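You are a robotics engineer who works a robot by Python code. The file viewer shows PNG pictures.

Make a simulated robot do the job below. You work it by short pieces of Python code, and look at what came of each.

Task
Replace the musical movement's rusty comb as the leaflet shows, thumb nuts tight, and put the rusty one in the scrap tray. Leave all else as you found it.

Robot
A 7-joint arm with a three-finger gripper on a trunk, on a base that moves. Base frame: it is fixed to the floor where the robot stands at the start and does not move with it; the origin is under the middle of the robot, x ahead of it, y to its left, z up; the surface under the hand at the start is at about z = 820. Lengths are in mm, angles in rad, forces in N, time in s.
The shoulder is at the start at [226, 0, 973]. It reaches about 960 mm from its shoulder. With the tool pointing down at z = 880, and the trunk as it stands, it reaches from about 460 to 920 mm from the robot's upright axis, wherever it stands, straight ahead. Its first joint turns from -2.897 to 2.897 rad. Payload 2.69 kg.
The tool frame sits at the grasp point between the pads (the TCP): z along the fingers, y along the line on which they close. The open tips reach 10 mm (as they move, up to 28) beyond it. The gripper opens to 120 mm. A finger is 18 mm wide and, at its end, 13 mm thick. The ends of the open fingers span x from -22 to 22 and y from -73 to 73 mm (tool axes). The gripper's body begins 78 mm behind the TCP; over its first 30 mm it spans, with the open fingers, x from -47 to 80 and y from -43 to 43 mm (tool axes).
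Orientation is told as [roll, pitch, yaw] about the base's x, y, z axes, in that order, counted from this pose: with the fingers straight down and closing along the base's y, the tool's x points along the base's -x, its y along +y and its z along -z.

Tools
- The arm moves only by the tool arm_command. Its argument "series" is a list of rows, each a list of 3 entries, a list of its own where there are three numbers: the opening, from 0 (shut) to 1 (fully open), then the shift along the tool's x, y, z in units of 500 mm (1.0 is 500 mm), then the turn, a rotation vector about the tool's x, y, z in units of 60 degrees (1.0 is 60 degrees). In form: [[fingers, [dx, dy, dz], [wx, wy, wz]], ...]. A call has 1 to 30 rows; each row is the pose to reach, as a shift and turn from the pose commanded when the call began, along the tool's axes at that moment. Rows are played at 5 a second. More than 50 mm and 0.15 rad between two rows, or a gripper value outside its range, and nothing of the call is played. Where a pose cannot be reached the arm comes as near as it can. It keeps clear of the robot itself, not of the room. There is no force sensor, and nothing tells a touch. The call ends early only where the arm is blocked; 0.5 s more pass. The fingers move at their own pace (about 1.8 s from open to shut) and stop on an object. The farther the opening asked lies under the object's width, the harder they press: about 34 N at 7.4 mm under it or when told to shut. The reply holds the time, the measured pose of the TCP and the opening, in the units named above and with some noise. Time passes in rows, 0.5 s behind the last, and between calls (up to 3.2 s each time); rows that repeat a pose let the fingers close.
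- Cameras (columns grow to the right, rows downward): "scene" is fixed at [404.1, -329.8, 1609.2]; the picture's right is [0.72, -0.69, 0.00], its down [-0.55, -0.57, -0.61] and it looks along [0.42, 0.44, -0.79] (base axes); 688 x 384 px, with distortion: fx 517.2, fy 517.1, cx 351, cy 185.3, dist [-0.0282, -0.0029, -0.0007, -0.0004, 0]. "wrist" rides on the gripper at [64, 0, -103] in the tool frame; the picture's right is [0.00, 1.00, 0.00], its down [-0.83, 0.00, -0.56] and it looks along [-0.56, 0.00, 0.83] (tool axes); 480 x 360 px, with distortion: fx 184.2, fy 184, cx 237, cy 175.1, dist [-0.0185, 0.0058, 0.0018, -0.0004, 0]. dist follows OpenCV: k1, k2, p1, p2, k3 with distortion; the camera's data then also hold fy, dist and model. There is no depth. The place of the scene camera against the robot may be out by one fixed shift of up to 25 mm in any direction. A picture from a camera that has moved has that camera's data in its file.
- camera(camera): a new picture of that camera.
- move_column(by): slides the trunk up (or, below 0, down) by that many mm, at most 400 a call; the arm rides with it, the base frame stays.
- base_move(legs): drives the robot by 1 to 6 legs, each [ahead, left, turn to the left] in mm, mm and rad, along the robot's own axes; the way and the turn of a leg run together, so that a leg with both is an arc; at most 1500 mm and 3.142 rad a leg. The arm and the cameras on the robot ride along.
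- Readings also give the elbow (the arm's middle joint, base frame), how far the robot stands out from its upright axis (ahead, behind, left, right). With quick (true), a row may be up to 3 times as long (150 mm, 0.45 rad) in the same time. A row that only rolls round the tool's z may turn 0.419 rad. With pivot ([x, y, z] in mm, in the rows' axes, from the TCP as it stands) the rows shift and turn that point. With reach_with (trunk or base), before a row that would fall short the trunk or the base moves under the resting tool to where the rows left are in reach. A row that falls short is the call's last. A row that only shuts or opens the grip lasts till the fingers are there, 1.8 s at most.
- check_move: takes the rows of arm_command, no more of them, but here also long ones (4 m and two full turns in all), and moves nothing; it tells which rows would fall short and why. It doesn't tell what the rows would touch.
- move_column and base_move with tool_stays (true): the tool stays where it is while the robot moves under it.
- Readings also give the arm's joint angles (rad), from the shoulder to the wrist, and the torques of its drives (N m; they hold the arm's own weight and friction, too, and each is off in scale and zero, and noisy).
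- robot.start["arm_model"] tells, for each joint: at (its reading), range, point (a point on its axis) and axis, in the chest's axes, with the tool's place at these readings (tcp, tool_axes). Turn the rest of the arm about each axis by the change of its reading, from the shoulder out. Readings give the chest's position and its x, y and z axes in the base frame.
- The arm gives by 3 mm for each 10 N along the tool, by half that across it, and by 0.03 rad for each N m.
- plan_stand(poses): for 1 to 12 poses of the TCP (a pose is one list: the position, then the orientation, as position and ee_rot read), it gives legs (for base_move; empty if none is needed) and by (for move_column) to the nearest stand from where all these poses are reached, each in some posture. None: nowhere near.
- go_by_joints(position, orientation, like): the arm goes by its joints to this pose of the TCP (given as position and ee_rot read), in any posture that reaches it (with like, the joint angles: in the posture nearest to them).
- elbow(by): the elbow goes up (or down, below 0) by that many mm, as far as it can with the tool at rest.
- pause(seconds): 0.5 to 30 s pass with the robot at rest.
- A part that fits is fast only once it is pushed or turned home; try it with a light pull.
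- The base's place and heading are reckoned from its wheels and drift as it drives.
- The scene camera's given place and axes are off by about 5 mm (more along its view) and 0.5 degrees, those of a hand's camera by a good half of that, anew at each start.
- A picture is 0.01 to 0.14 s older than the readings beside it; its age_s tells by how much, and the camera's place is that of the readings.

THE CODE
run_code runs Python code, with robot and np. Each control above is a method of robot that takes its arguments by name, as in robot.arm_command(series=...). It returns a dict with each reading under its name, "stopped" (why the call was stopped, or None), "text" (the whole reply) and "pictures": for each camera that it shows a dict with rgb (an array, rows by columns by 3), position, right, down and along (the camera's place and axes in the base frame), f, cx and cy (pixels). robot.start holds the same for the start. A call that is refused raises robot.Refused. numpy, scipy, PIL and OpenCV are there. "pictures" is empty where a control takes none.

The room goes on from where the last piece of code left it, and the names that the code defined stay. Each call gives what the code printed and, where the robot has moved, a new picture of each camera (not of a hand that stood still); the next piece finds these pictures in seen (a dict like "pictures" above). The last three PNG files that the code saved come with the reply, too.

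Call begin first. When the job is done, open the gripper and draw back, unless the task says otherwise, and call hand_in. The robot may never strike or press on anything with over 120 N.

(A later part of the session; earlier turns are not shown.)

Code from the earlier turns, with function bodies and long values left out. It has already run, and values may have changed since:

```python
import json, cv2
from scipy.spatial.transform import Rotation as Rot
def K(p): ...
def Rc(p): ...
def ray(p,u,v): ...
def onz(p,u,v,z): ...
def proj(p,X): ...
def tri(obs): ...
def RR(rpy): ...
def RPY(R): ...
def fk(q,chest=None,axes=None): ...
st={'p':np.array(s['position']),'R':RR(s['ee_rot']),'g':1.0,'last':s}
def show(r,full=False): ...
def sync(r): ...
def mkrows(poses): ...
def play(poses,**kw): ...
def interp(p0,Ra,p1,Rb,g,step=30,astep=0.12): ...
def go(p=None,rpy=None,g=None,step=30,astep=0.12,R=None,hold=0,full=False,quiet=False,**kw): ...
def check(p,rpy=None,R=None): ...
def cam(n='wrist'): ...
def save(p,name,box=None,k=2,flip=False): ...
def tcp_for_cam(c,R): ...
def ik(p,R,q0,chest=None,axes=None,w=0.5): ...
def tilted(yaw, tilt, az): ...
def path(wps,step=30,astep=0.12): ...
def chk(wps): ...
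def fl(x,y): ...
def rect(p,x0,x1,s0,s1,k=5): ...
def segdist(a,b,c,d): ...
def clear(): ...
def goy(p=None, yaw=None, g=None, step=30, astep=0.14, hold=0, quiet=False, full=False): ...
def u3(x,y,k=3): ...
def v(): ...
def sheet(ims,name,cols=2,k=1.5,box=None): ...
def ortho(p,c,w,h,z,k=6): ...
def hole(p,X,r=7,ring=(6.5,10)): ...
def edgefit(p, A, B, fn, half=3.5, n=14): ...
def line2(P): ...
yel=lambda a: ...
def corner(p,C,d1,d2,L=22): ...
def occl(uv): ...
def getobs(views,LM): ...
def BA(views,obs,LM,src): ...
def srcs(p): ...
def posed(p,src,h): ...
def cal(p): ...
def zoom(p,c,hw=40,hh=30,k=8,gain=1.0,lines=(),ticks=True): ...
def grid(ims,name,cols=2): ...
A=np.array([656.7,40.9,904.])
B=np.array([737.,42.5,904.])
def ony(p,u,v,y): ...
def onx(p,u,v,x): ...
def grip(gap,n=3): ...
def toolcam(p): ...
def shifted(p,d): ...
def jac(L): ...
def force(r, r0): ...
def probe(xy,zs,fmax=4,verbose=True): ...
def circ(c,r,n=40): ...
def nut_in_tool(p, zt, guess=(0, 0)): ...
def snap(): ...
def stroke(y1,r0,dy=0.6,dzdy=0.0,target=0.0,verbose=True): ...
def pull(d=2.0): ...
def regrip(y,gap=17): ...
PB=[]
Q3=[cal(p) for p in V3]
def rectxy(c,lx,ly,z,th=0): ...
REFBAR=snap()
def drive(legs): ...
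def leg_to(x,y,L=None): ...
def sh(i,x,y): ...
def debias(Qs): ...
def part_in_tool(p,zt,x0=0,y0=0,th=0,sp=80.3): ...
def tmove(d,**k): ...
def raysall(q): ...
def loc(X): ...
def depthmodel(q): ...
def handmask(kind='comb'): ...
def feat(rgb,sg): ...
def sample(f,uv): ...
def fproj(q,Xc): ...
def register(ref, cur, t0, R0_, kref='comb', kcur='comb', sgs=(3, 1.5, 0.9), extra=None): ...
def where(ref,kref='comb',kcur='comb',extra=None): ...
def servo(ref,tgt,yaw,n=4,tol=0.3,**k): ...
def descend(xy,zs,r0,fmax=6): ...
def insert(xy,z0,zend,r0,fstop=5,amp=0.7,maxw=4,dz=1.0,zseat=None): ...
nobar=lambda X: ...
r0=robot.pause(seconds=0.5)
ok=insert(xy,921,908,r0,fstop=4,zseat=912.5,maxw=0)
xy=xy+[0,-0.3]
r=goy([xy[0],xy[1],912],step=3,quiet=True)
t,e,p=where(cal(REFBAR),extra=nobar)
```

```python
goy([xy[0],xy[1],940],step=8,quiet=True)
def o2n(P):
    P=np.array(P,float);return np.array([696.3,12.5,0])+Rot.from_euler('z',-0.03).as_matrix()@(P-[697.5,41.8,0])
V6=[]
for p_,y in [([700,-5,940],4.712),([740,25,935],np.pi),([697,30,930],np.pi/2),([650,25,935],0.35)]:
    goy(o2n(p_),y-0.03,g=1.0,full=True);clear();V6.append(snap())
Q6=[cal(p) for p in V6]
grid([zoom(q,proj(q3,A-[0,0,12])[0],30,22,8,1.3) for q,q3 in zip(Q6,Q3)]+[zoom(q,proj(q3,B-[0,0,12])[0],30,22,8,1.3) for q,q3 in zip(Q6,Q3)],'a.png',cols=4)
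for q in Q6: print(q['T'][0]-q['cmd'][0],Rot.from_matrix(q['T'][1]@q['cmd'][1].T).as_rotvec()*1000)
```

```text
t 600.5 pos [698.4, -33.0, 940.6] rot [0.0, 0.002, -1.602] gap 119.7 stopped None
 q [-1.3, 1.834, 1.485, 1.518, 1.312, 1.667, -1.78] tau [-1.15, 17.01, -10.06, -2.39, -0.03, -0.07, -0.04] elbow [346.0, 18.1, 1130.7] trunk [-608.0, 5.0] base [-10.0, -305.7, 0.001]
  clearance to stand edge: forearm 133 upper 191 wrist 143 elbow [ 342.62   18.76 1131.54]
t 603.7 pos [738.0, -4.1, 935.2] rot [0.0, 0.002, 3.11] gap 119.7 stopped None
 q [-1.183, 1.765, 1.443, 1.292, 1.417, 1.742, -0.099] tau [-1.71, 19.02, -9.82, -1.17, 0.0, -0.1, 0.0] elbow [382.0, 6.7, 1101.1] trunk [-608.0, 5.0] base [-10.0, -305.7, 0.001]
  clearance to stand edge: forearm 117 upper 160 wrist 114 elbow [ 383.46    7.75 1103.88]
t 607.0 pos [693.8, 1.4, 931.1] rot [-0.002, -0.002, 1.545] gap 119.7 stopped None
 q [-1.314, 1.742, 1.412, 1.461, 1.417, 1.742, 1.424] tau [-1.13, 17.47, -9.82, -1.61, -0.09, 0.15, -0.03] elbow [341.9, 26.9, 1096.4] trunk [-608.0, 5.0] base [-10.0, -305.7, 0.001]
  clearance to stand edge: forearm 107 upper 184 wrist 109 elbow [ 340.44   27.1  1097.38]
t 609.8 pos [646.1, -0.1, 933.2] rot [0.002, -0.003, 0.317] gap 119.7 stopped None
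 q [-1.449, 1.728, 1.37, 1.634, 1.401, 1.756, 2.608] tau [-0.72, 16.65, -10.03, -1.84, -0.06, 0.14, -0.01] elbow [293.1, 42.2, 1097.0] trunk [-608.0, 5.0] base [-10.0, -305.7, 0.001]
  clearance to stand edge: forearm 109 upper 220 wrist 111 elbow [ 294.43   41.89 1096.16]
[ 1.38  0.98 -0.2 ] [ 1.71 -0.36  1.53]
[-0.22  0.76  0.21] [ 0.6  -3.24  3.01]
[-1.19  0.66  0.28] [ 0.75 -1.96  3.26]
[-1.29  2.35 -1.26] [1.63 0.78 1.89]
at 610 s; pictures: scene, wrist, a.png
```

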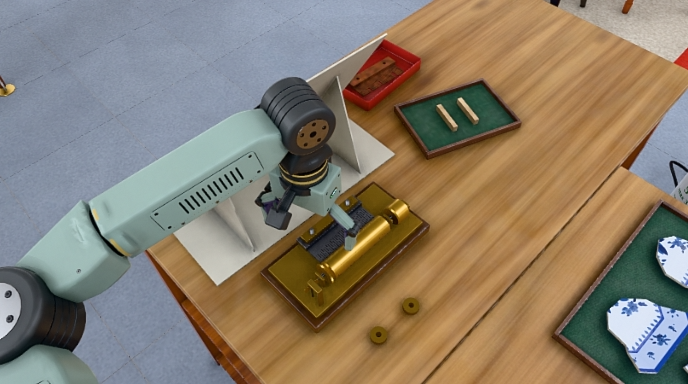

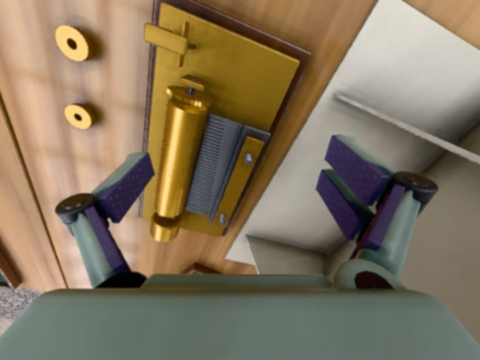

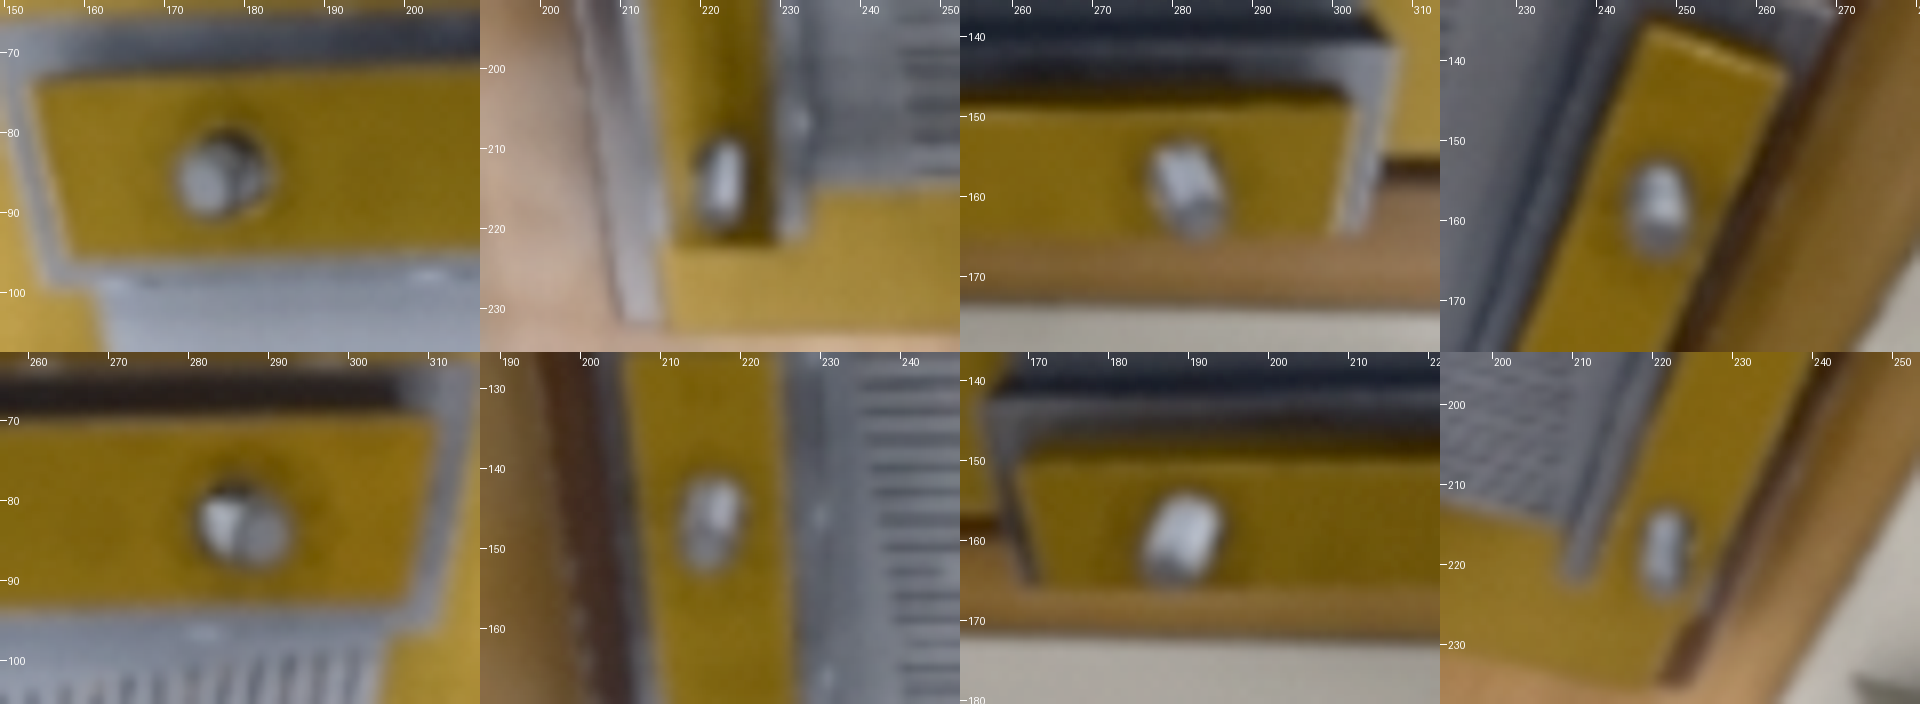

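```python
SAn,e=tri([(Q6[0],175,86),(Q6[2],283.2,162.3),(Q6[3],247.8,162.2)]);print(SAn,e)
SBn,e=tri([(Q6[0],289,84.5),(Q6[1],215.6,150.5),(Q6[2],187.5,163)]);print(SBn,e)
print('bar',tri([(Q6[0],153.5,73.5),(Q6[2],300,165),(Q6[3],264,141.7)])[0],tri([(Q6[0],311.3,69.5),(Q6[2],171.5,166)])[0])
st['p']=st['p']+[0.3,1.2,0];st['R']=Rot.from_rotvec([0.001,-0.001,0.003]).as_matrix()@st['R']
goy([SAn[0],SAn[1],945],3.0,g=44/120,quiet=True);goy([SAn[0],SAn[1],945],5.75,quiet=True)
goy([SAn[0],SAn[1],935],step=5,full=True);clear();RA=snap()
goy([SAn[0],SAn[1],945],quiet=True);goy([SBn[0],SBn[1],945],quiet=True)
goy([SBn[0],SBn[1],935],step=5,full=True);clear();RB=snap()
print(cal(RA)['T'][0],cal(RB)['T'][0])
grid([zoom(toolcam(a),(237,143),20,20,15,1.3,[circ([0,0,35],2.2),circ([0,0,45.5],3.5)]) for a in (RA,RB)],'a.png',2)
```

```text
[656.11  13.06 900.09] [array([1.1, 1.3]), array([ 0.3, -0.2]), array([1.2, 0.1])]
[736.39  12.86 899.99] [array([-0.1, -0.1]), array([ 0.7, -0.4]), array([0.3, 0.7])]
bar [638.24  21.34 890.26] [754.75  21.06 889.32]
t 619.9 pos [654.9, 13.0, 935.1] rot [-0.001, 0.0, -0.535] gap 44.0 stopped None
 q [-1.442, 1.957, 1.599, 1.564, 1.185, 1.548, -2.716] tau [-1.27, 16.83, -10.19, -3.17, 0.01, -0.06, -0.02] elbow [295.1, 23.0, 1163.0] trunk [-608.0, 5.0] base [-10.0, -305.7, 0.001]
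  clearance to stand edge: forearm 129 upper 242 wrist 98 elbow [ 293.75   19.83 1165.55]
t 622.7 pos [734.1, 12.8, 935.3] rot [0.001, -0.001, -0.535] gap 44.0 stopped None
 q [-1.194, 1.922, 1.67, 1.258, 1.206, 1.588, -2.653] tau [-1.65, 19.05, -9.21, -2.97, 0.05, -0.09, -0.01] elbow [374.3, -1.7, 1152.6] trunk [-608.0, 5.0] base [-10.0, -305.8, 0.001]
  clearance to stand edge: forearm 130 upper 187 wrist 98 elbow [ 373.54   -4.05 1151.41]
[655.76  13.28 935.05] [734.96  12.92 935.11]
at 623 s; pictures: scene, wrist, a.png
```

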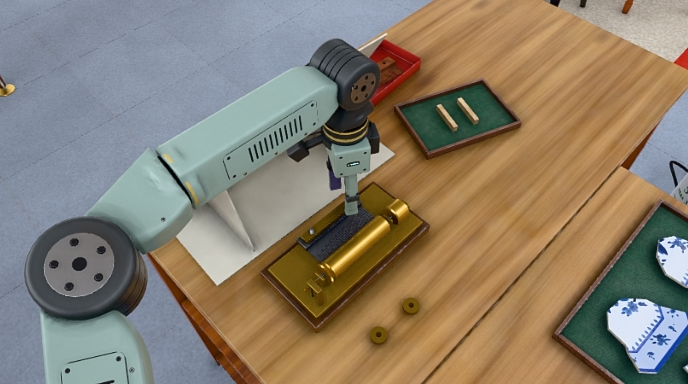

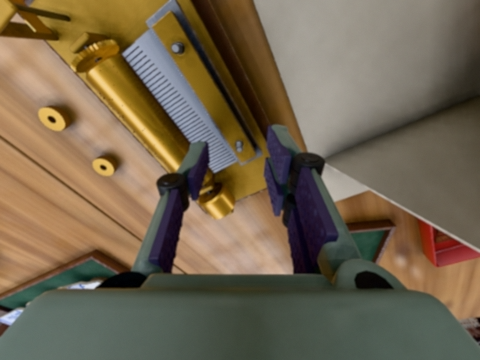

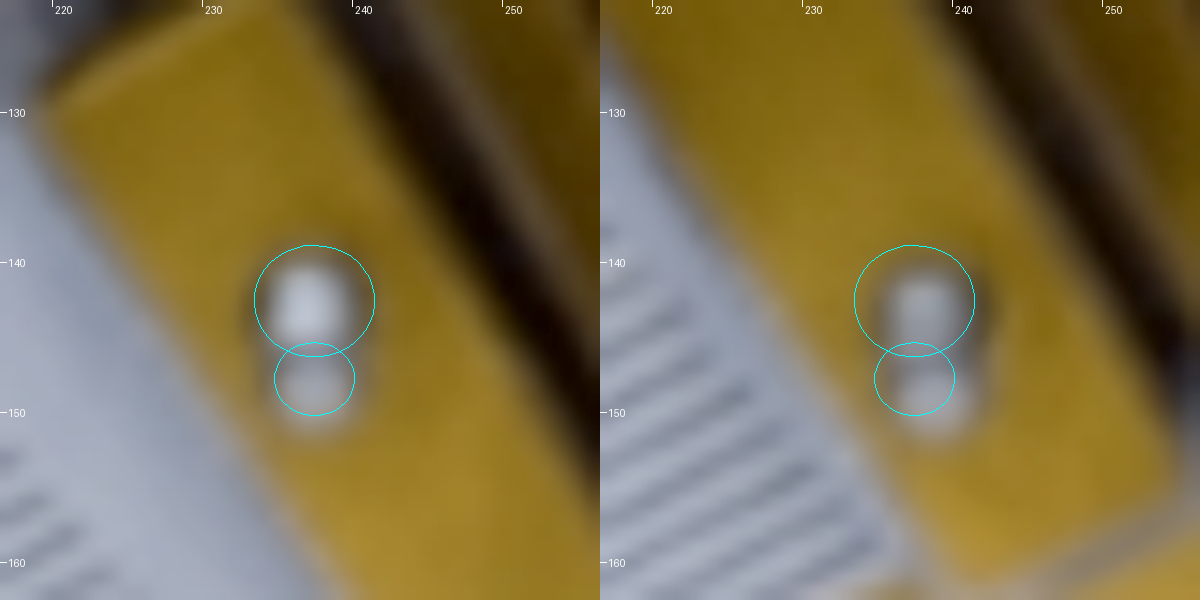

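```python
QRA,QRB=cal(RA),cal(RB)
TA=onz(QRA,237.6,148.7,900);TB=onz(QRB,238.9,149.0,900);print(TA,TB)
def fetch(P):
    goy([st['p'][0],st['p'][1],950],step=10,quiet=True);goy([P[0],P[1]+60,955],np.pi,quiet=True);goy([P[0],P[1],885],g=44/120,quiet=True);goy([P[0],P[1],868],step=8,quiet=True)
    p=snap();c,d=nut_in_tool(p,868-833.3);print('hover',c,d)
    tmove([c[0],c[1],0],quiet=True);goy([*st['p'][:2],851],step=5,quiet=True)
    p=snap();c,d=nut_in_tool(p,17.7);print('down',c,d)
    if np.abs(c).max()>0.7: tmove([c[0],c[1],0],quiet=True);p=snap();c,d=nut_in_tool(p,17.7);print('down',c,d)
    r0=st['last'];grip(17);p=snap();c,d=nut_in_tool(p,17.7);print('gripped',c,d,force(st['last'],r0).round(1))
    tmove([0,0,-25],step=6,quiet=True);p2=snap()
    grid([zoom(toolcam(a),(237,155),30,28,9,1.3,[circ([0,0,17.7],13.5),circ([0,0,17.7],4.1)]) for a in (p,p2)],'a.png',2)
    return c
print(hole(Q6[3],[694,-168,833.3])[2],hole(Q6[3],[624,-166,833.3])[2])
cB=fetch(hole(Q6[3],[694,-168,833.3])[2])
```

```text
[656.52  12.95 900.  ] [736.53  13.4  900.  ]
[ 696.49 -170.81] [ 625.11 -167.14]
hover [ 0.43 -1.69] 8.620904780581819
down [-1.64 -0.06] 8.654725441081434
down [0.04 0.33] 8.71307922098179
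t 635.3 pos [695.3, -169.7, 850.3] rot [0.001, 0.002, -3.14] gap 25.2 stopped None
gripped [-0.06 -0.37] 8.576502424702271 [ 0.1  0.1 -0.1]
at 638 s; pictures: scene, wrist, a.png
```

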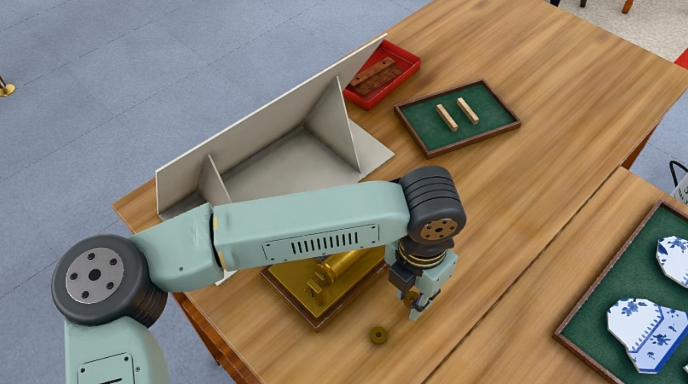

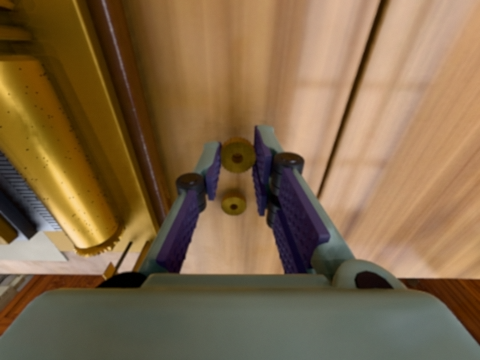

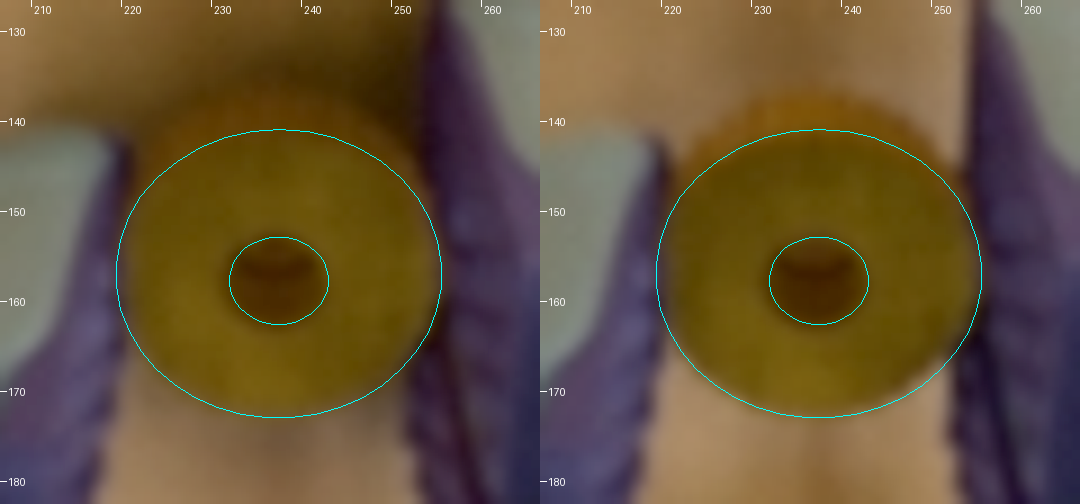

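```python
MC=np.array([695.5,-27.8]);cT,sT=np.cos(-0.006),np.sin(-0.006)
def depthmodel(q):
    D=raysall(q);o=np.array(q['position'])
    def pl(z): return o+D*((z-o[2])/np.minimum(D[...,2],-1e-3))[...,None]
    X=pl(819.);ok=(X[...,0]>440)&(X[...,1]<100)&(X[...,1]>-420)&(X[...,0]<1000)
    for z,fn in [(822,lambda a,b,P:(P[...,1]>72)&(P[...,0]>500)&(P[...,0]<925)),(848,lambda a,b,P:(abs(a)<134)&(abs(b)<69)),(851.5,lambda a,b,P:(abs(a)<127)&(abs(b)<61)),(872,lambda a,b,P:(abs(a)<61)&(b>-2)&(b<30)),(878,lambda a,b,P:(a>-80)&(a<118)&(abs(b+19)<20)),(881,lambda a,b,P:(abs(a)<66)&(abs(b-41)<14)),(889,lambda a,b,P:(abs(a)<59.5)&(abs(b-41)<9.5))]:
        P=pl(z);a,b=loc(P);m=fn(a,b,P);X[m]=P[m]
    return X,ok
_hm=handmask
def handmask(kind='comb'):
    if kind!='nut': return _hm(kind)
    m=_hm('none').astype(np.uint8);cv2.fillPoly(m,[np.array([(120,275),(152,175),(184,134),(216,134),(216,120),(292,118),(328,150),(375,275)])],0);return m.astype(bool)
FR={'dt':np.zeros(3),'dy':0.0}
def align(QR,T,c):
    goy([*st['p'][:2],955],step=20,quiet=True);goy([T[0],T[1],950],quiet=True);goy([T[0],T[1],948],5.75,quiet=True,full=True)
    off=-(st['R']@[c[0],c[1],0]);tgt=np.array([T[0]+off[0],T[1]+off[1],936])
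    goy(tgt,step=5,quiet=True);clear()
    return servo(QR,tgt,5.75,n=3,tol=0.45,kref='nut',kcur='nut'),tgt
(t,e,p),tgt=align(QRB,TB,cB);print(tgt)
```

```text
clearance to stand edge: forearm 128 upper 178 wrist 97 elbow [ 377.08    0.   1139.23]
  cmd [736.66  13.75 936.  ] 5.75 avg [736.72  13.36 935.8 ] reg [735.85  13.96 935.28] [   1.7    1.4 5748.1] 0.95
  cmd [737.47  13.53 936.72] 5.7519 avg [737.3   13.93 936.44] reg [736.63  14.67 936.11] [   1.3    1.8 5748.2] 0.94
  cmd [737.5   12.61 936.61] 5.7537 avg [736.41  12.86 935.86] reg [736.8   13.43 936.63] [   0.9    2.5 5758.3] 0.94
  cmd [737.36  12.93 935.98] 5.7454 avg [737.27  12.57 935.42] reg [736.96  13.51 935.53] [   1.5    1.4 5748.8] 0.94
[736.66  13.75 936.  ]
at 650 s; pictures: scene, wrist
```

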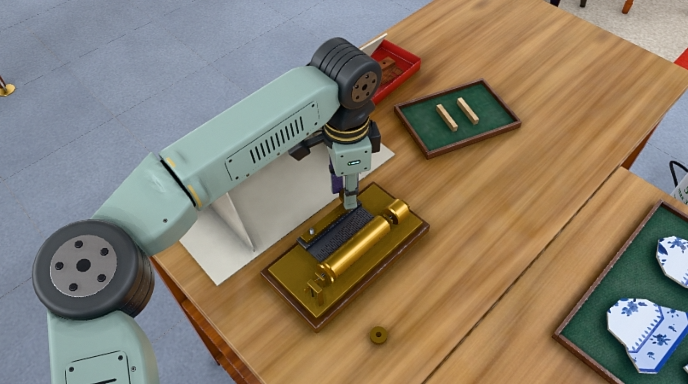

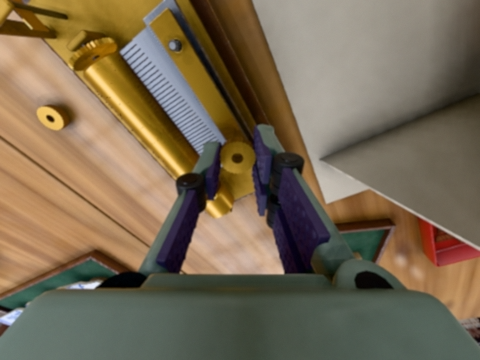

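```python
r0=robot.pause(seconds=0.5);xy=st['p'][:2].copy()
ok=descend(xy,np.arange(935,919,-1.0),r0,fmax=3.5)
t,e,p=where(QRB,'nut','nut');print(nut_in_tool(p,17.7))
grid([zoom(toolcam(a),(237,155),30,28,9,1.3) for a in (PB[3],p)],'a.png',2)
```

```text
935.0 [737.3, 12.6, 935.9] [0.0, 0.002, -0.538] F [-0.1 -0.  -0. ] 25.2
934.0 [736.1, 13.0, 934.2] [0.0, 0.002, -0.538] F [-0.2 -0.1  0.7] 25.2
933.0 [737.1, 13.1, 932.7] [0.0, 0.002, -0.538] F [-0.2 -0.1  0.5] 25.2
932.0 [736.8, 11.5, 931.7] [0.0, 0.002, -0.538] F [-0.3 -0.1  0.5] 25.2
931.0 [736.9, 12.4, 932.1] [0.0, 0.002, -0.538] F [-0.2 -0.1  0.8] 25.2
930.0 [737.7, 14.1, 929.6] [-0.002, 0.002, -0.538] F [-0.2 -0.2 -0.7] 25.2
929.0 [737.7, 14.2, 929.8] [-0.002, 0.004, -0.538] F [-2.3 -1.5  0.8] 25.2
928.0 [736.8, 12.7, 927.7] [0.0, 0.002, -0.538] F [-0.  -0.7  0.8] 25.2
927.0 [737.0, 13.2, 926.3] [0.0, 0.002, -0.538] F [-0.5 -0.5  0.7] 25.2
926.0 [736.8, 13.2, 924.1] [-0.005, 0.004, -0.539] F [-2.8 -2.1  0.6] 25.2
925.0 [736.8, 13.2, 924.1] [-0.003, 0.004, -0.539] F [-3.  -2.2  2.9] 25.2
924.0 [736.8, 13.2, 924.1] [-0.005, 0.004, -0.539] F [-3.  -2.   4.7] 25.2
  cmd [737.36  12.93 924.  ] 5.7454 avg [736.72  13.15 924.53] reg [737.03  13.61 925.25] [  -2.     0.9 5748.1] 0.87
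(array([ 0.07, -0.38]), np.float64(8.485408419186522))
at 656 s; pictures: scene, wrist, a.png
```

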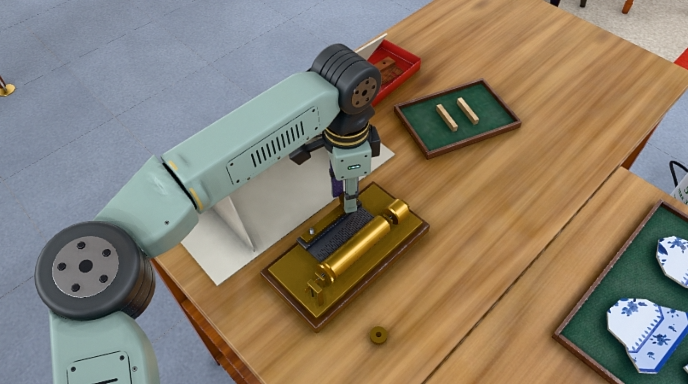

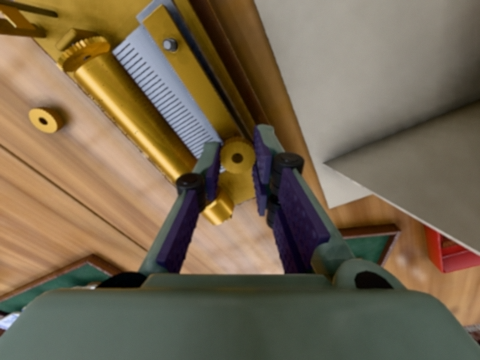

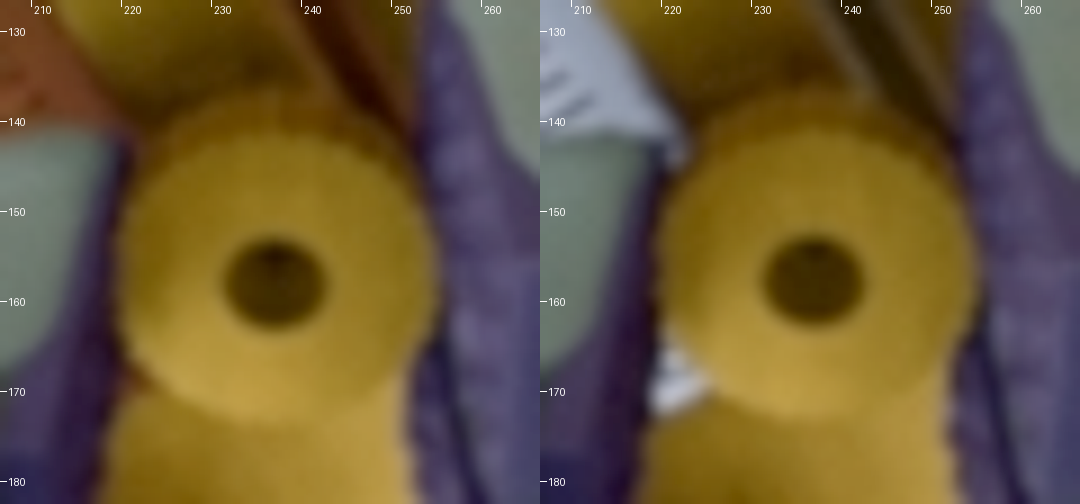

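```python
def stroke_in(y1,r0,dy=0.7,target=2.0,tmax=0.25,verbose=True):
    n=int(np.ceil(abs(y1-st['yaw'])/dy));ys=np.linspace(st['yaw'],y1,n+1)[1:];corr=0
    for y in ys:
        p=st['p']+[0,0,1.0/6.28*(y-st['yaw'])+corr]
        r=goy(p,y,astep=0.14,quiet=True);F=force(r,r0)
        corr=np.clip((F[2]-target)/3.3*0.4,-.5,.5);lag=((r['ee_rot'][2]-y+np.pi)%(2*np.pi)-np.pi);t7=r['joint torques'][6]
        if verbose: print(round(y,2),'z',round(p[2],2),r['position'],'lag',round(lag,3),r['finger_gap'],'F',F.round(1),'t7',t7,'elb',r['elbow'][2])
        if r['stopped'] or np.abs(F).max()>20 or abs(t7)>tmax: print('halt');return False
    return True
goy(st['p']+[-0.45,-0.3,0.2],quiet=True)
ok=stroke_in(0.4,r0);clear()
Fz,dz,p0=pull(3);goy(p0,quiet=True)
```

```text
5.08 z 924.09 [736.4, 12.9, 924.0] lag -0.004 25.2 F [ 0.8 -0.3  2.7] t7 0.02 elb 1124.2
4.41 z 924.07 [736.0, 12.2, 923.9] lag -0.004 25.2 F [-3.1 -0.2  0.7] t7 0.03 elb 1115.5
3.74 z 923.81 [735.6, 12.4, 923.7] lag 0.001 25.2 F [-3.  -0.4  5.2] t7 0.07 elb 1108.9
3.07 z 924.09 [735.5, 12.7, 923.6] lag -0.001 25.2 F [-1.7  2.5  2.6] t7 0.04 elb 1103.9
2.4 z 924.06 [736.0, 12.5, 924.0] lag -0.005 25.2 F [-3.7  0.9  2.7] t7 0.05 elb 1097.5
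1.74 z 924.03 [736.3, 12.7, 923.8] lag -0.004 25.2 F [-0.   1.6  2.9] t7 0.03 elb 1094.5
1.07 z 924.04 [737.2, 14.1, 924.6] lag -0.001 25.2 F [-1.5  3.1  2.3] t7 -0.01 elb 1091.3
0.4 z 923.97 [737.4, 13.8, 924.5] lag 0.0 25.2 F [0.2 1.5 0.3] t7 0.06 elb 1087.3
  clearance to stand edge: forearm 107 upper 159 wrist 97 elbow [ 382.06    9.83 1087.79]
pull: F [-2.8  0.8 -6.1] dz 0.0
at 669 s; pictures: scene, wrist
```

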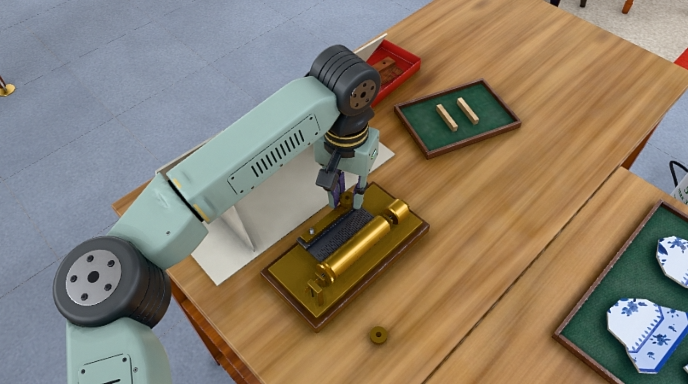

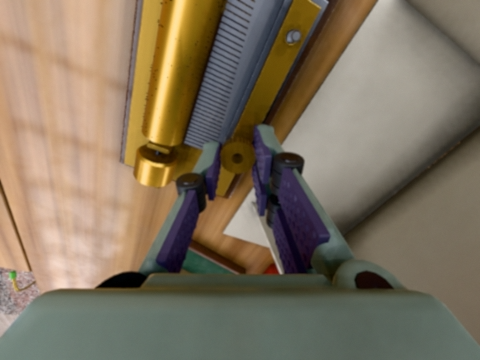

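```python
tot=5.35
for k in range(3):
    r0=regrip(5.75);y0=st['yaw']
    ok=stroke_in(0.4,r0,dy=0.9 if k<2 else 0.45,target=1.0,tmax=0.18);tot+=y0-st['yaw'];print('total',round(tot,2))
    if not ok: break
t,e,p=where(QRB,'nut','nut') if st['yaw']>5 else (None,None,snap());print(nut_in_tool(p,17.7))
```

```text
grip 25.0 [737.3, 12.5, 922.9] [-2.6 -2.3 -0.8]
4.86 z 923.82 [737.4, 12.7, 923.2] lag -0.0 25.0 F [-0.9 -4.1 -2.5] t7 0.03 elb 1120.9
3.97 z 923.26 [734.5, 12.6, 922.7] lag -0.006 25.0 F [-3.9 -1.  -1.1] t7 0.05 elb 1109.6
3.08 z 922.86 [734.9, 13.9, 922.4] lag -0.002 25.0 F [-2.2  2.3 -0.7] t7 0.07 elb 1102.6
2.18 z 922.51 [734.6, 14.0, 922.9] lag -0.003 25.0 F [-2.9  2.4 -0.7] t7 0.04 elb 1095.7
1.29 z 922.16 [737.7, 14.6, 922.7] lag -0.002 25.0 F [0.7 4.  0.9] t7 0.02 elb 1088.5
0.4 z 922.01 [735.8, 13.2, 922.9] lag -0.005 25.0 F [2.1 2.9 1.6] t7 0.06 elb 1083.3
total 10.7
grip 25.3 [735.4, 12.2, 920.7] [-0.4 -0.4 -0.6]
4.86 z 921.86 [735.1, 12.8, 920.6] lag -0.002 25.3 F [-5.  -0.3 -1.2] t7 0.0 elb 1116.7
3.97 z 921.46 [736.8, 13.5, 921.0] lag -0.006 25.3 F [-2.9  1.8 -1.4] t7 0.05 elb 1109.9
3.08 z 921.03 [737.6, 13.8, 921.6] lag -0.003 25.3 F [ 0.   3.9 -1.4] t7 0.05 elb 1100.3
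2.18 z 920.6 [738.0, 13.5, 921.5] lag -0.001 25.3 F [ 1.5  3.2 -0.8] t7 0.04 elb 1095.8
1.29 z 920.24 [737.1, 12.5, 920.9] lag -0.005 25.3 F [-0.3  1.1  1.2] t7 0.0 elb 1088.3
0.4 z 920.12 [736.6, 12.0, 920.7] lag -0.004 25.3 F [ 0.1  0.9 -0.8] t7 0.04 elb 1087.0
total 16.05
grip 25.2 [736.4, 11.4, 919.3] [ 0.2 -0.1  0.1]
5.3 z 920.05 [736.1, 11.5, 919.2] lag 0.002 25.2 F [-4.7 -0.9 -1.8] t7 0.1 elb 1122.1
4.86 z 919.64 [736.3, 12.8, 919.4] lag 0.006 25.2 F [-3.7 -0.4  1.3] t7 0.09 elb 1115.3
4.41 z 919.61 [736.2, 13.2, 919.4] lag 0.007 25.2 F [-0.8  1.7  1.8] t7 0.02 elb 1108.6
3.97 z 919.64 [734.8, 12.6, 919.2] lag 0.004 25.2 F [-2.4  2.3  0.3] t7 0.1 elb 1105.6
3.52 z 919.48 [735.1, 12.9, 919.1] lag 0.0 25.2 F [ 0.   4.5 -0.2] t7 0.05 elb 1104.2
3.08 z 919.25 [734.7, 13.6, 919.9] lag 0.0 25.2 F [-1.9  2.1 -0.1] t7 0.04 elb 1102.2
2.63 z 919.05 [735.2, 13.5, 919.8] lag 0.005 25.2 F [0.9 3.4 2.6] t7 0.16 elb 1095.4
2.18 z 919.17 [737.9, 13.4, 918.6] lag 0.007 25.2 F [1.6 3.5 2.1] t7 0.09 elb 1092.6
1.74 z 919.23 [738.0, 12.9, 918.6] lag 0.003 25.2 F [2.3 0.3 0. ] t7 0.11 elb 1094.1
1.29 z 919.04 [736.0, 12.6, 920.1] lag 0.005 25.2 F [ 3.1 -0.5  0.2] t7 0.09 elb 1088.4
0.85 z 918.86 [735.8, 12.3, 920.1] lag 0.005 25.2 F [ 0.9  0.5 -0.3] t7 0.12 elb 1087.0
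0.4 z 918.64 [735.5, 12.1, 920.1] lag 0.001 25.2 F [-1.9 -2.  -0.9] t7 0.09 elb 1082.3
total 21.4
(array([-2.39,  0.58]), np.float64(8.712547626207892))
at 725 s; pictures: scene, wrist
```

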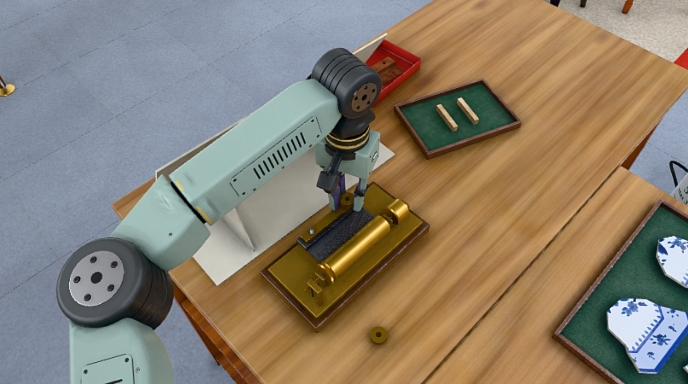

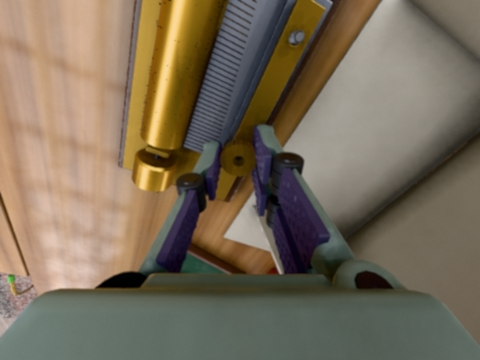

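```python
play([(st['p'],st['R'],44/120)]*2)
def nutheight(T,z0=905,yaws=(0.4,2.0,3.6,5.2)):
    P=[]
    goy([T[0],T[1],935],step=8,quiet=True)
    for y in (yaws if st['yaw']<3 else yaws[::-1]):
        goy(None,y,astep=0.35,quiet=True);P.append(cal(snap()))
    X=np.array([T[0],T[1],z0])
    for it in range(2): X,e=tri([(q,*hole(q,X)[0]) for q in P])
    print('nut top',X,[a.tolist() for a in e]);return X,P
XB,P=nutheight(TB)
grid([zoom(q,XB,22,20,10,1.3) for q in P],'a.png',4)
```

```text
nut top [736.43  13.21 904.57] [[0.5, 0.3], [-0.2, 0.2], [1.2, 0.2], [-0.3, -0.6]]
at 734 s; pictures: scene, wrist, a.png
```

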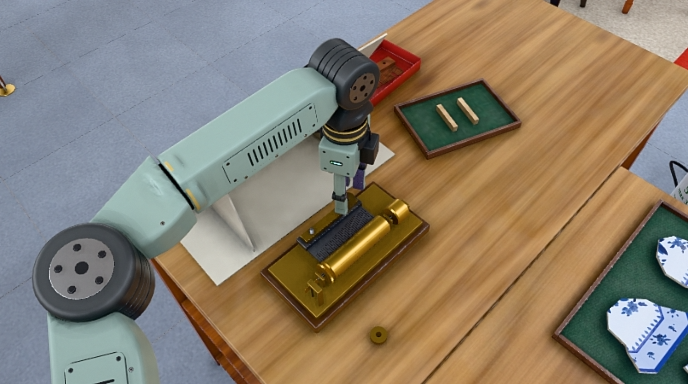

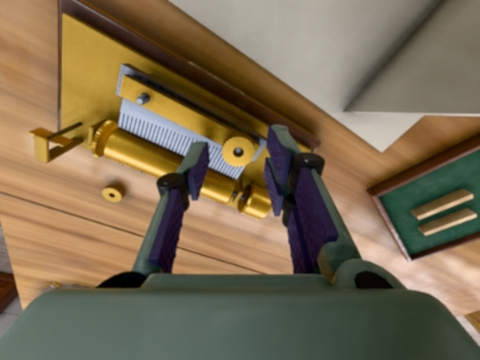

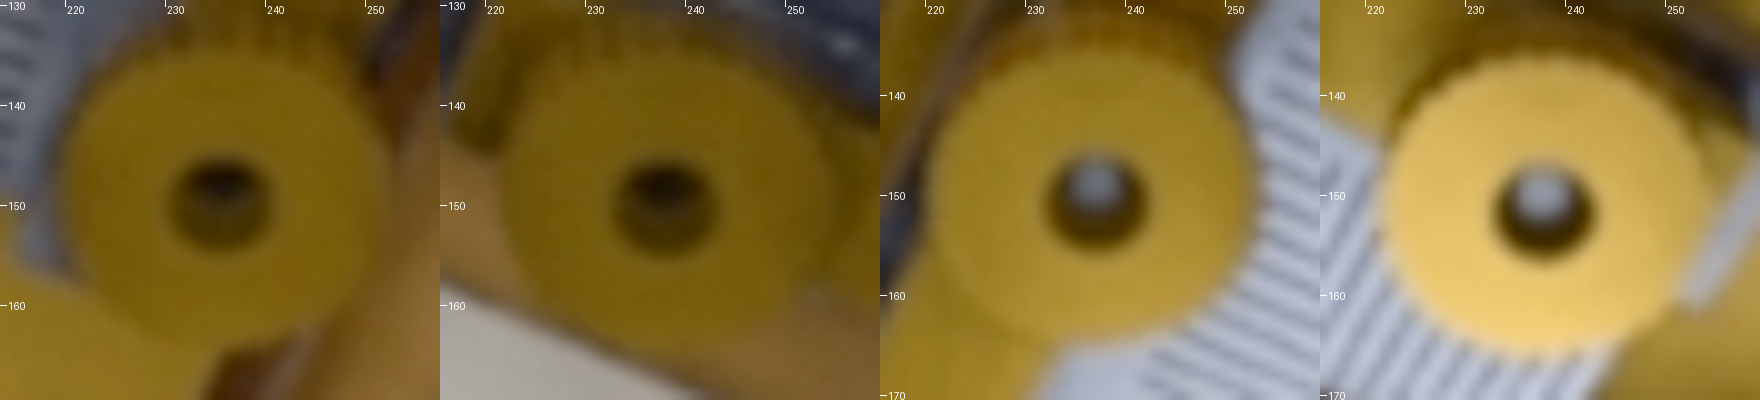

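```python
def seat_on(T,z=922.3):
    goy([T[0],T[1],935],5.75,astep=0.35,quiet=True);goy([T[0],T[1],z],step=5,quiet=True)
    r0=robot.pause(seconds=0.5);play([(st['p'],st['R'],0/120)]*3);r=robot.pause(seconds=0.5);print('grip',r['finger_gap'],r['position'],force(r,r0).round(1));return r0
def tighten(r0,y1=0.4,dy=0.3,tmax=0.2):
    while st['yaw']-dy>y1-1e-6:
        y=st['yaw']-dy;r=goy(None,y,astep=0.1,quiet=True);F=force(r,r0);lag=((r['ee_rot'][2]-y+np.pi)%(2*np.pi)-np.pi);t7=r['joint torques'][6]
        print(round(y,2),r['position'],'lag',round(lag,3),r['finger_gap'],'F',F.round(1),'t7',t7)
        if r['stopped'] or abs(t7)>tmax or np.abs(F).max()>20: return True
    return False
r0=seat_on(XB);pre=snap();tighten(r0);post=snap()
```

```text
grip 25.0 [735.4, 13.2, 921.5] [-1.3 -1.6 -0.5]
5.45 [735.2, 13.3, 921.5] lag -0.001 25.0 F [ 1.5 -1.7  0.1] t7 0.04
5.15 [735.5, 13.3, 921.5] lag 0.002 25.0 F [ 0.5 -1.1 -1.7] t7 0.08
4.85 [735.5, 13.5, 921.4] lag -0.001 25.0 F [-0.1 -0.8 -0.4] t7 0.03
4.55 [735.5, 13.7, 921.4] lag 0.0 25.0 F [-0.4 -0.2 -0.4] t7 0.03
4.25 [735.8, 13.7, 920.4] lag -0.001 25.0 F [-0.7  0.2 -5.3] t7 -0.05
3.95 [735.9, 13.8, 920.4] lag 0.001 25.0 F [-1.3  0.2 -5.3] t7 0.04
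3.65 [736.0, 13.9, 920.3] lag 0.0 25.0 F [-3.6  1.7 -5.4] t7 0.01
3.35 [736.3, 14.0, 920.3] lag -0.002 25.0 F [-3.1  1.4 -6.8] t7 0.03
3.05 [736.3, 14.1, 919.9] lag -0.006 25.0 F [-1.7  0.8 -5.9] t7 0.08
2.75 [736.5, 14.0, 919.9] lag -0.001 25.0 F [ 0.9  2.8 -7.9] t7 0.05
2.45 [736.6, 13.8, 919.8] lag 0.001 25.0 F [ 1.7  2.7 -5.5] t7 0.08
2.15 [736.6, 13.7, 919.8] lag 0.002 25.0 F [ 1.5  2.9 -6.9] t7 0.1
1.85 [736.8, 12.5, 921.4] lag -0.001 25.0 F [-1.2  1.2 -7.5] t7 0.08
1.55 [736.7, 12.3, 921.3] lag 0.008 25.0 F [ 6.3  2.3 -5.2] t7 0.16
1.25 [736.6, 12.0, 921.3] lag 0.002 25.0 F [ 4.   1.1 -5.8] t7 0.19
0.95 [736.2, 12.5, 921.0] lag 0.001 25.0 F [ 1.6 -1.2 -5.1] t7 0.21
at 755 s; pictures: scene, wrist
```

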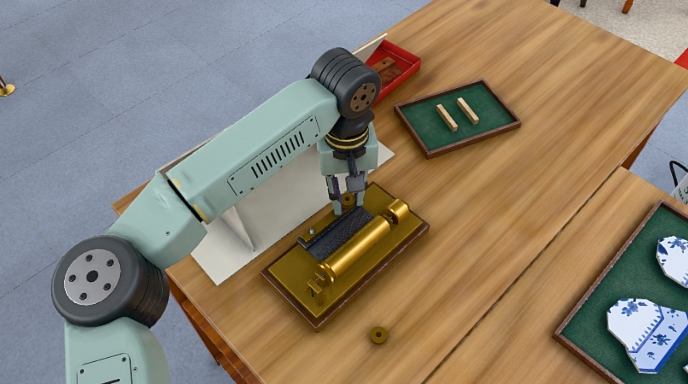

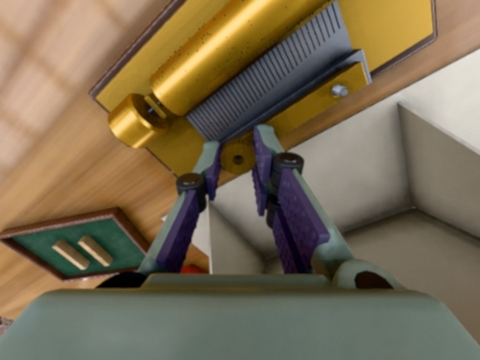

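```python
play([(st['p'],st['R'],42/120)]*2)
goy([XB[0],XB[1],922],5.75,astep=0.35,quiet=True)
r0=robot.pause(seconds=0.5);play([(st['p'],st['R'],0)]*3);r=robot.pause(seconds=0.5);print('grip',r['finger_gap'],r['position'],force(r,r0).round(1),r['joint torques'][6])
pre=snap();tighten(r0,y1=3.7,dy=0.2,tmax=0.42);post=snap()
grid([zoom(toolcam(a),(237,155),30,28,10,1.5) for a in (pre,post)],'a.png',2)
```

```text
grip 25.5 [736.0, 12.1, 920.5] [-0.3  0.4 -0.4] 0.03
5.55 [735.9, 12.2, 920.5] lag 0.008 25.5 F [-0.8  0.  -0.4] t7 0.24
5.35 [735.8, 12.4, 920.4] lag 0.003 25.5 F [-2.7 -1.5 -1.7] t7 0.28
5.15 [735.4, 12.9, 921.3] lag 0.003 25.5 F [-2.7 -1.3 -2.4] t7 0.24
4.95 [735.4, 13.3, 921.2] lag 0.002 25.5 F [-2.6  2.  -3.2] t7 0.22
4.75 [735.9, 14.7, 919.1] lag 0.006 25.5 F [ 1.8  3.3 -2.7] t7 0.21
4.55 [736.4, 14.8, 919.1] lag 0.006 24.6 F [-0.5  3.8 -2.6] t7 0.33
4.35 [735.8, 14.3, 919.8] lag 0.012 24.6 F [-1.   3.7 -2.5] t7 0.34
4.15 [736.1, 14.3, 919.8] lag 0.009 24.6 F [-1.   3.6 -4.5] t7 0.29
3.95 [737.1, 14.8, 921.1] lag 0.009 24.6 F [ 1.3  2.8 -4.8] t7 0.42
3.75 [737.2, 14.5, 921.1] lag 0.011 24.6 F [ 1.3  3.1 -5.1] t7 0.41
at 774 s; pictures: scene, wrist, a.png
```

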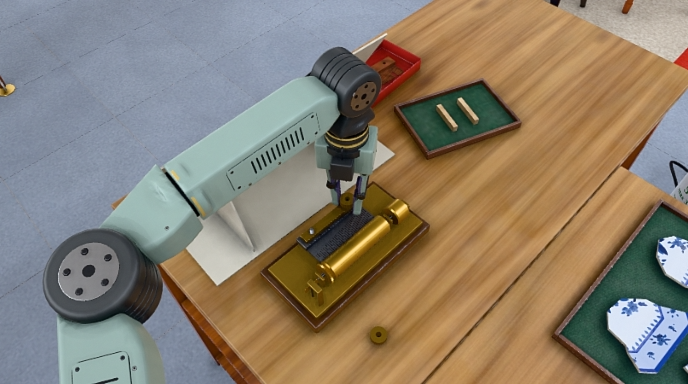

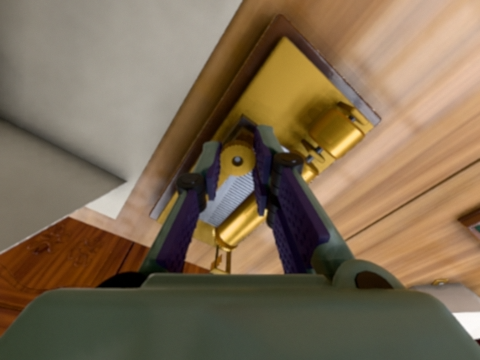

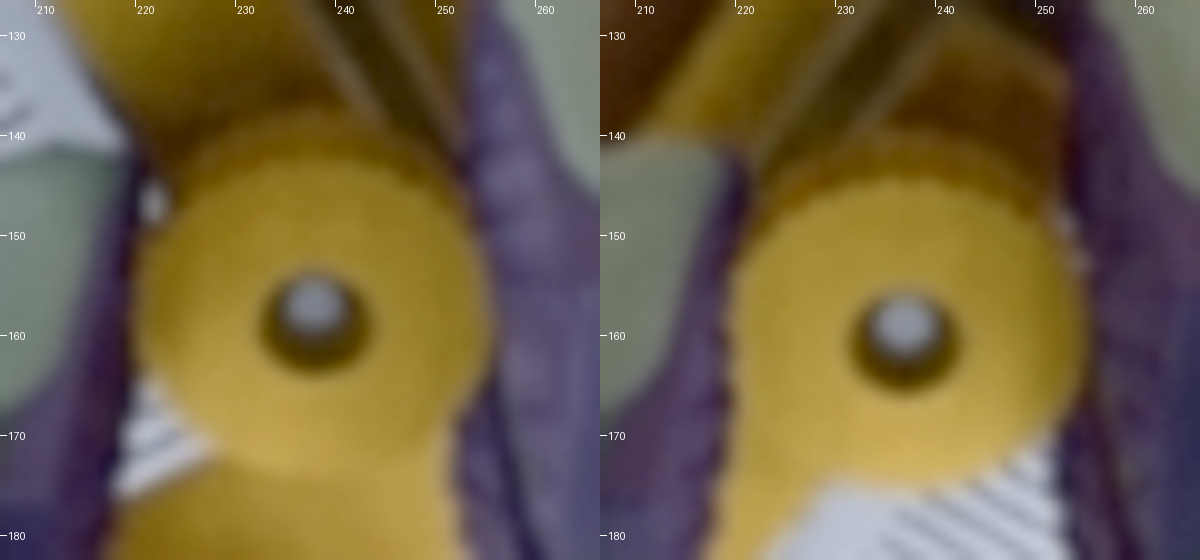

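```python
goy(None,st['yaw']+0.012,quiet=True)
play([(st['p'],st['R'],44/120)]*2)
XB2,P2=nutheight(XB,904)
grid([zoom(q,XB,22,20,10,1.3) for q in P]+[zoom(q,XB2,22,20,10,1.3) for q in P2[::-1]],'a.png',4)
```

```text
nut top [736.43  13.24 903.84] [[0.1, 0.2], [0.4, -0.4], [0.7, -0.2], [0.7, 0.3]]
at 783 s; pictures: scene, wrist, a.png
```

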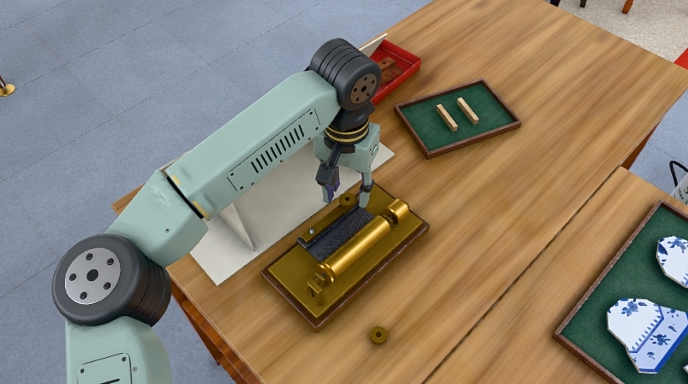

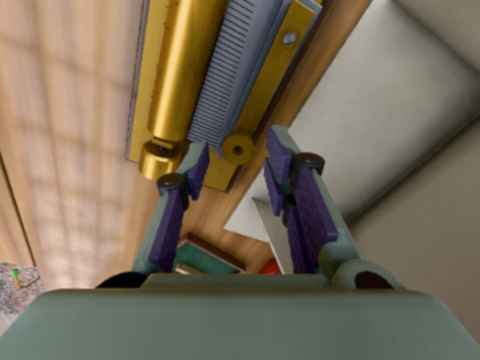

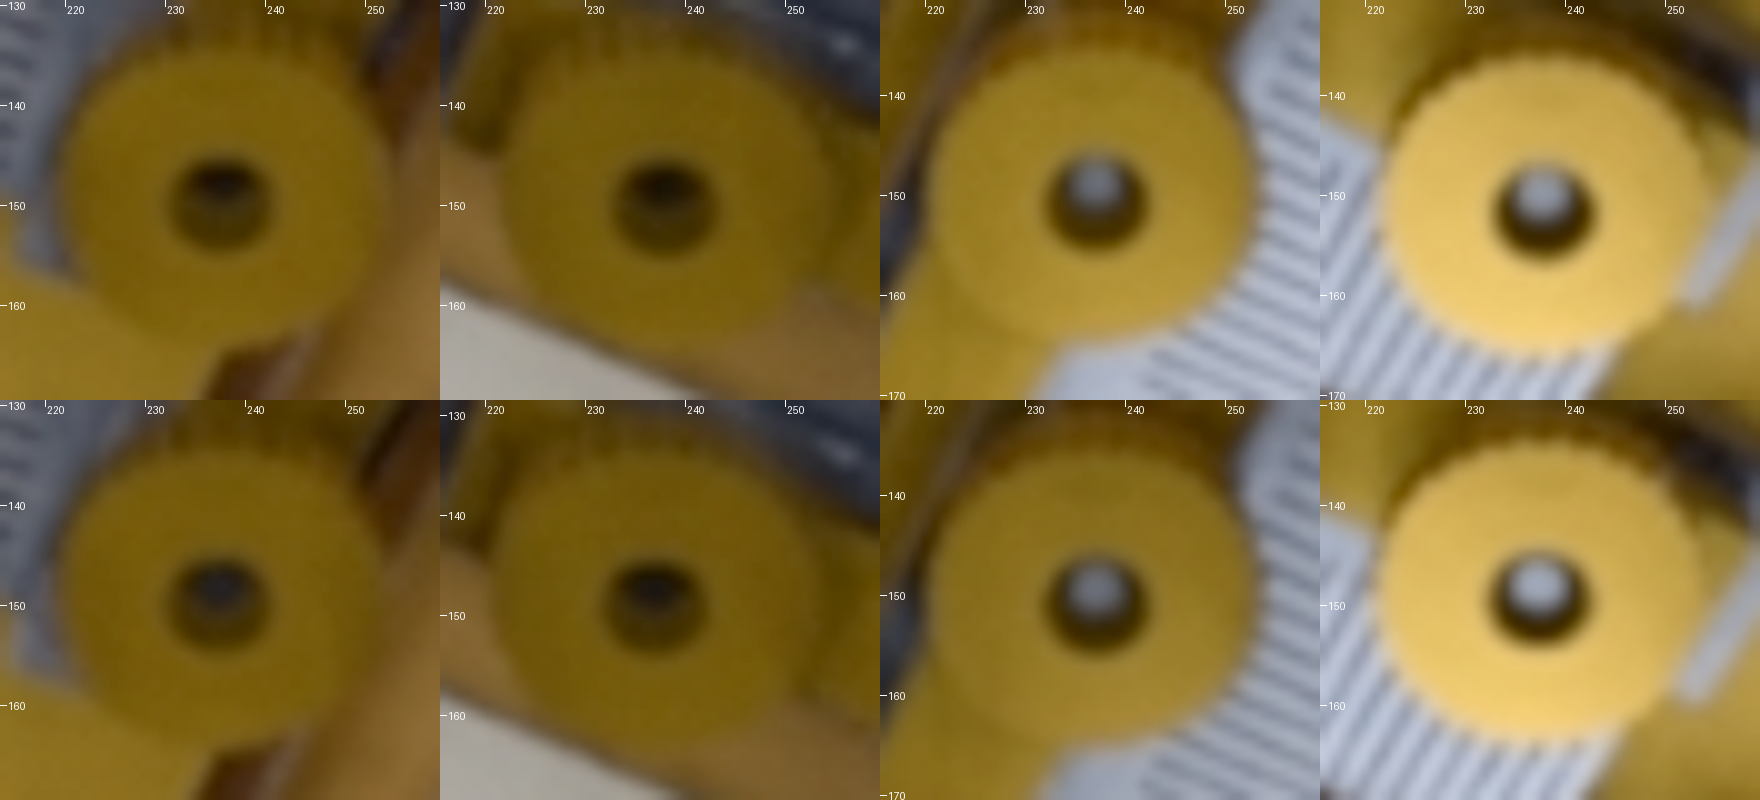

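```python
cA=fetch(np.array([625.1,-167.1]))
nonut=None
(t,e,p),tgt=align(QRA,TA,cA);print(tgt)
```

```text
hover [-1.5  -2.39] 8.696461296668666
down [1.01 0.36] 8.773680979091743
down [-0.99  0.39] 8.906331891870773
t 795.7 pos [623.9, -164.1, 847.9] rot [0.005, -0.002, 3.138] gap 24.7 stopped None
gripped [-1.38  0.57] 9.409321850543035 [-0.1 -0.1 -0.4]
  clearance to stand edge: forearm 130 upper 244 wrist 99 elbow [ 292.07   18.98 1165.92]
  cmd [655.04  13.16 936.  ] 5.75 avg [654.43  13.15 935.9 ] reg [653.96  12.46 936.06] [   0.5    2.4 5752.2] 0.9
  cmd [656.11  13.85 935.94] 5.7478 avg [656.    13.09 936.62] reg [655.35  12.43 936.99] [   1.2    1.9 5752.6] 0.9
  cmd [655.8   14.58 934.95] 5.7451 avg [655.11  14.28 934.55] reg [654.74  13.23 934.95] [  -0.4    2.3 5742.7] 0.9
  cmd [656.1   14.5  936.01] 5.7524 avg [655.69  14.33 935.76] reg [655.45  13.25 936.48] [   0.6    2.  5752.4] 0.91
[655.04  13.16 936.  ]
at 810 s; pictures: scene, wrist, a.png
```

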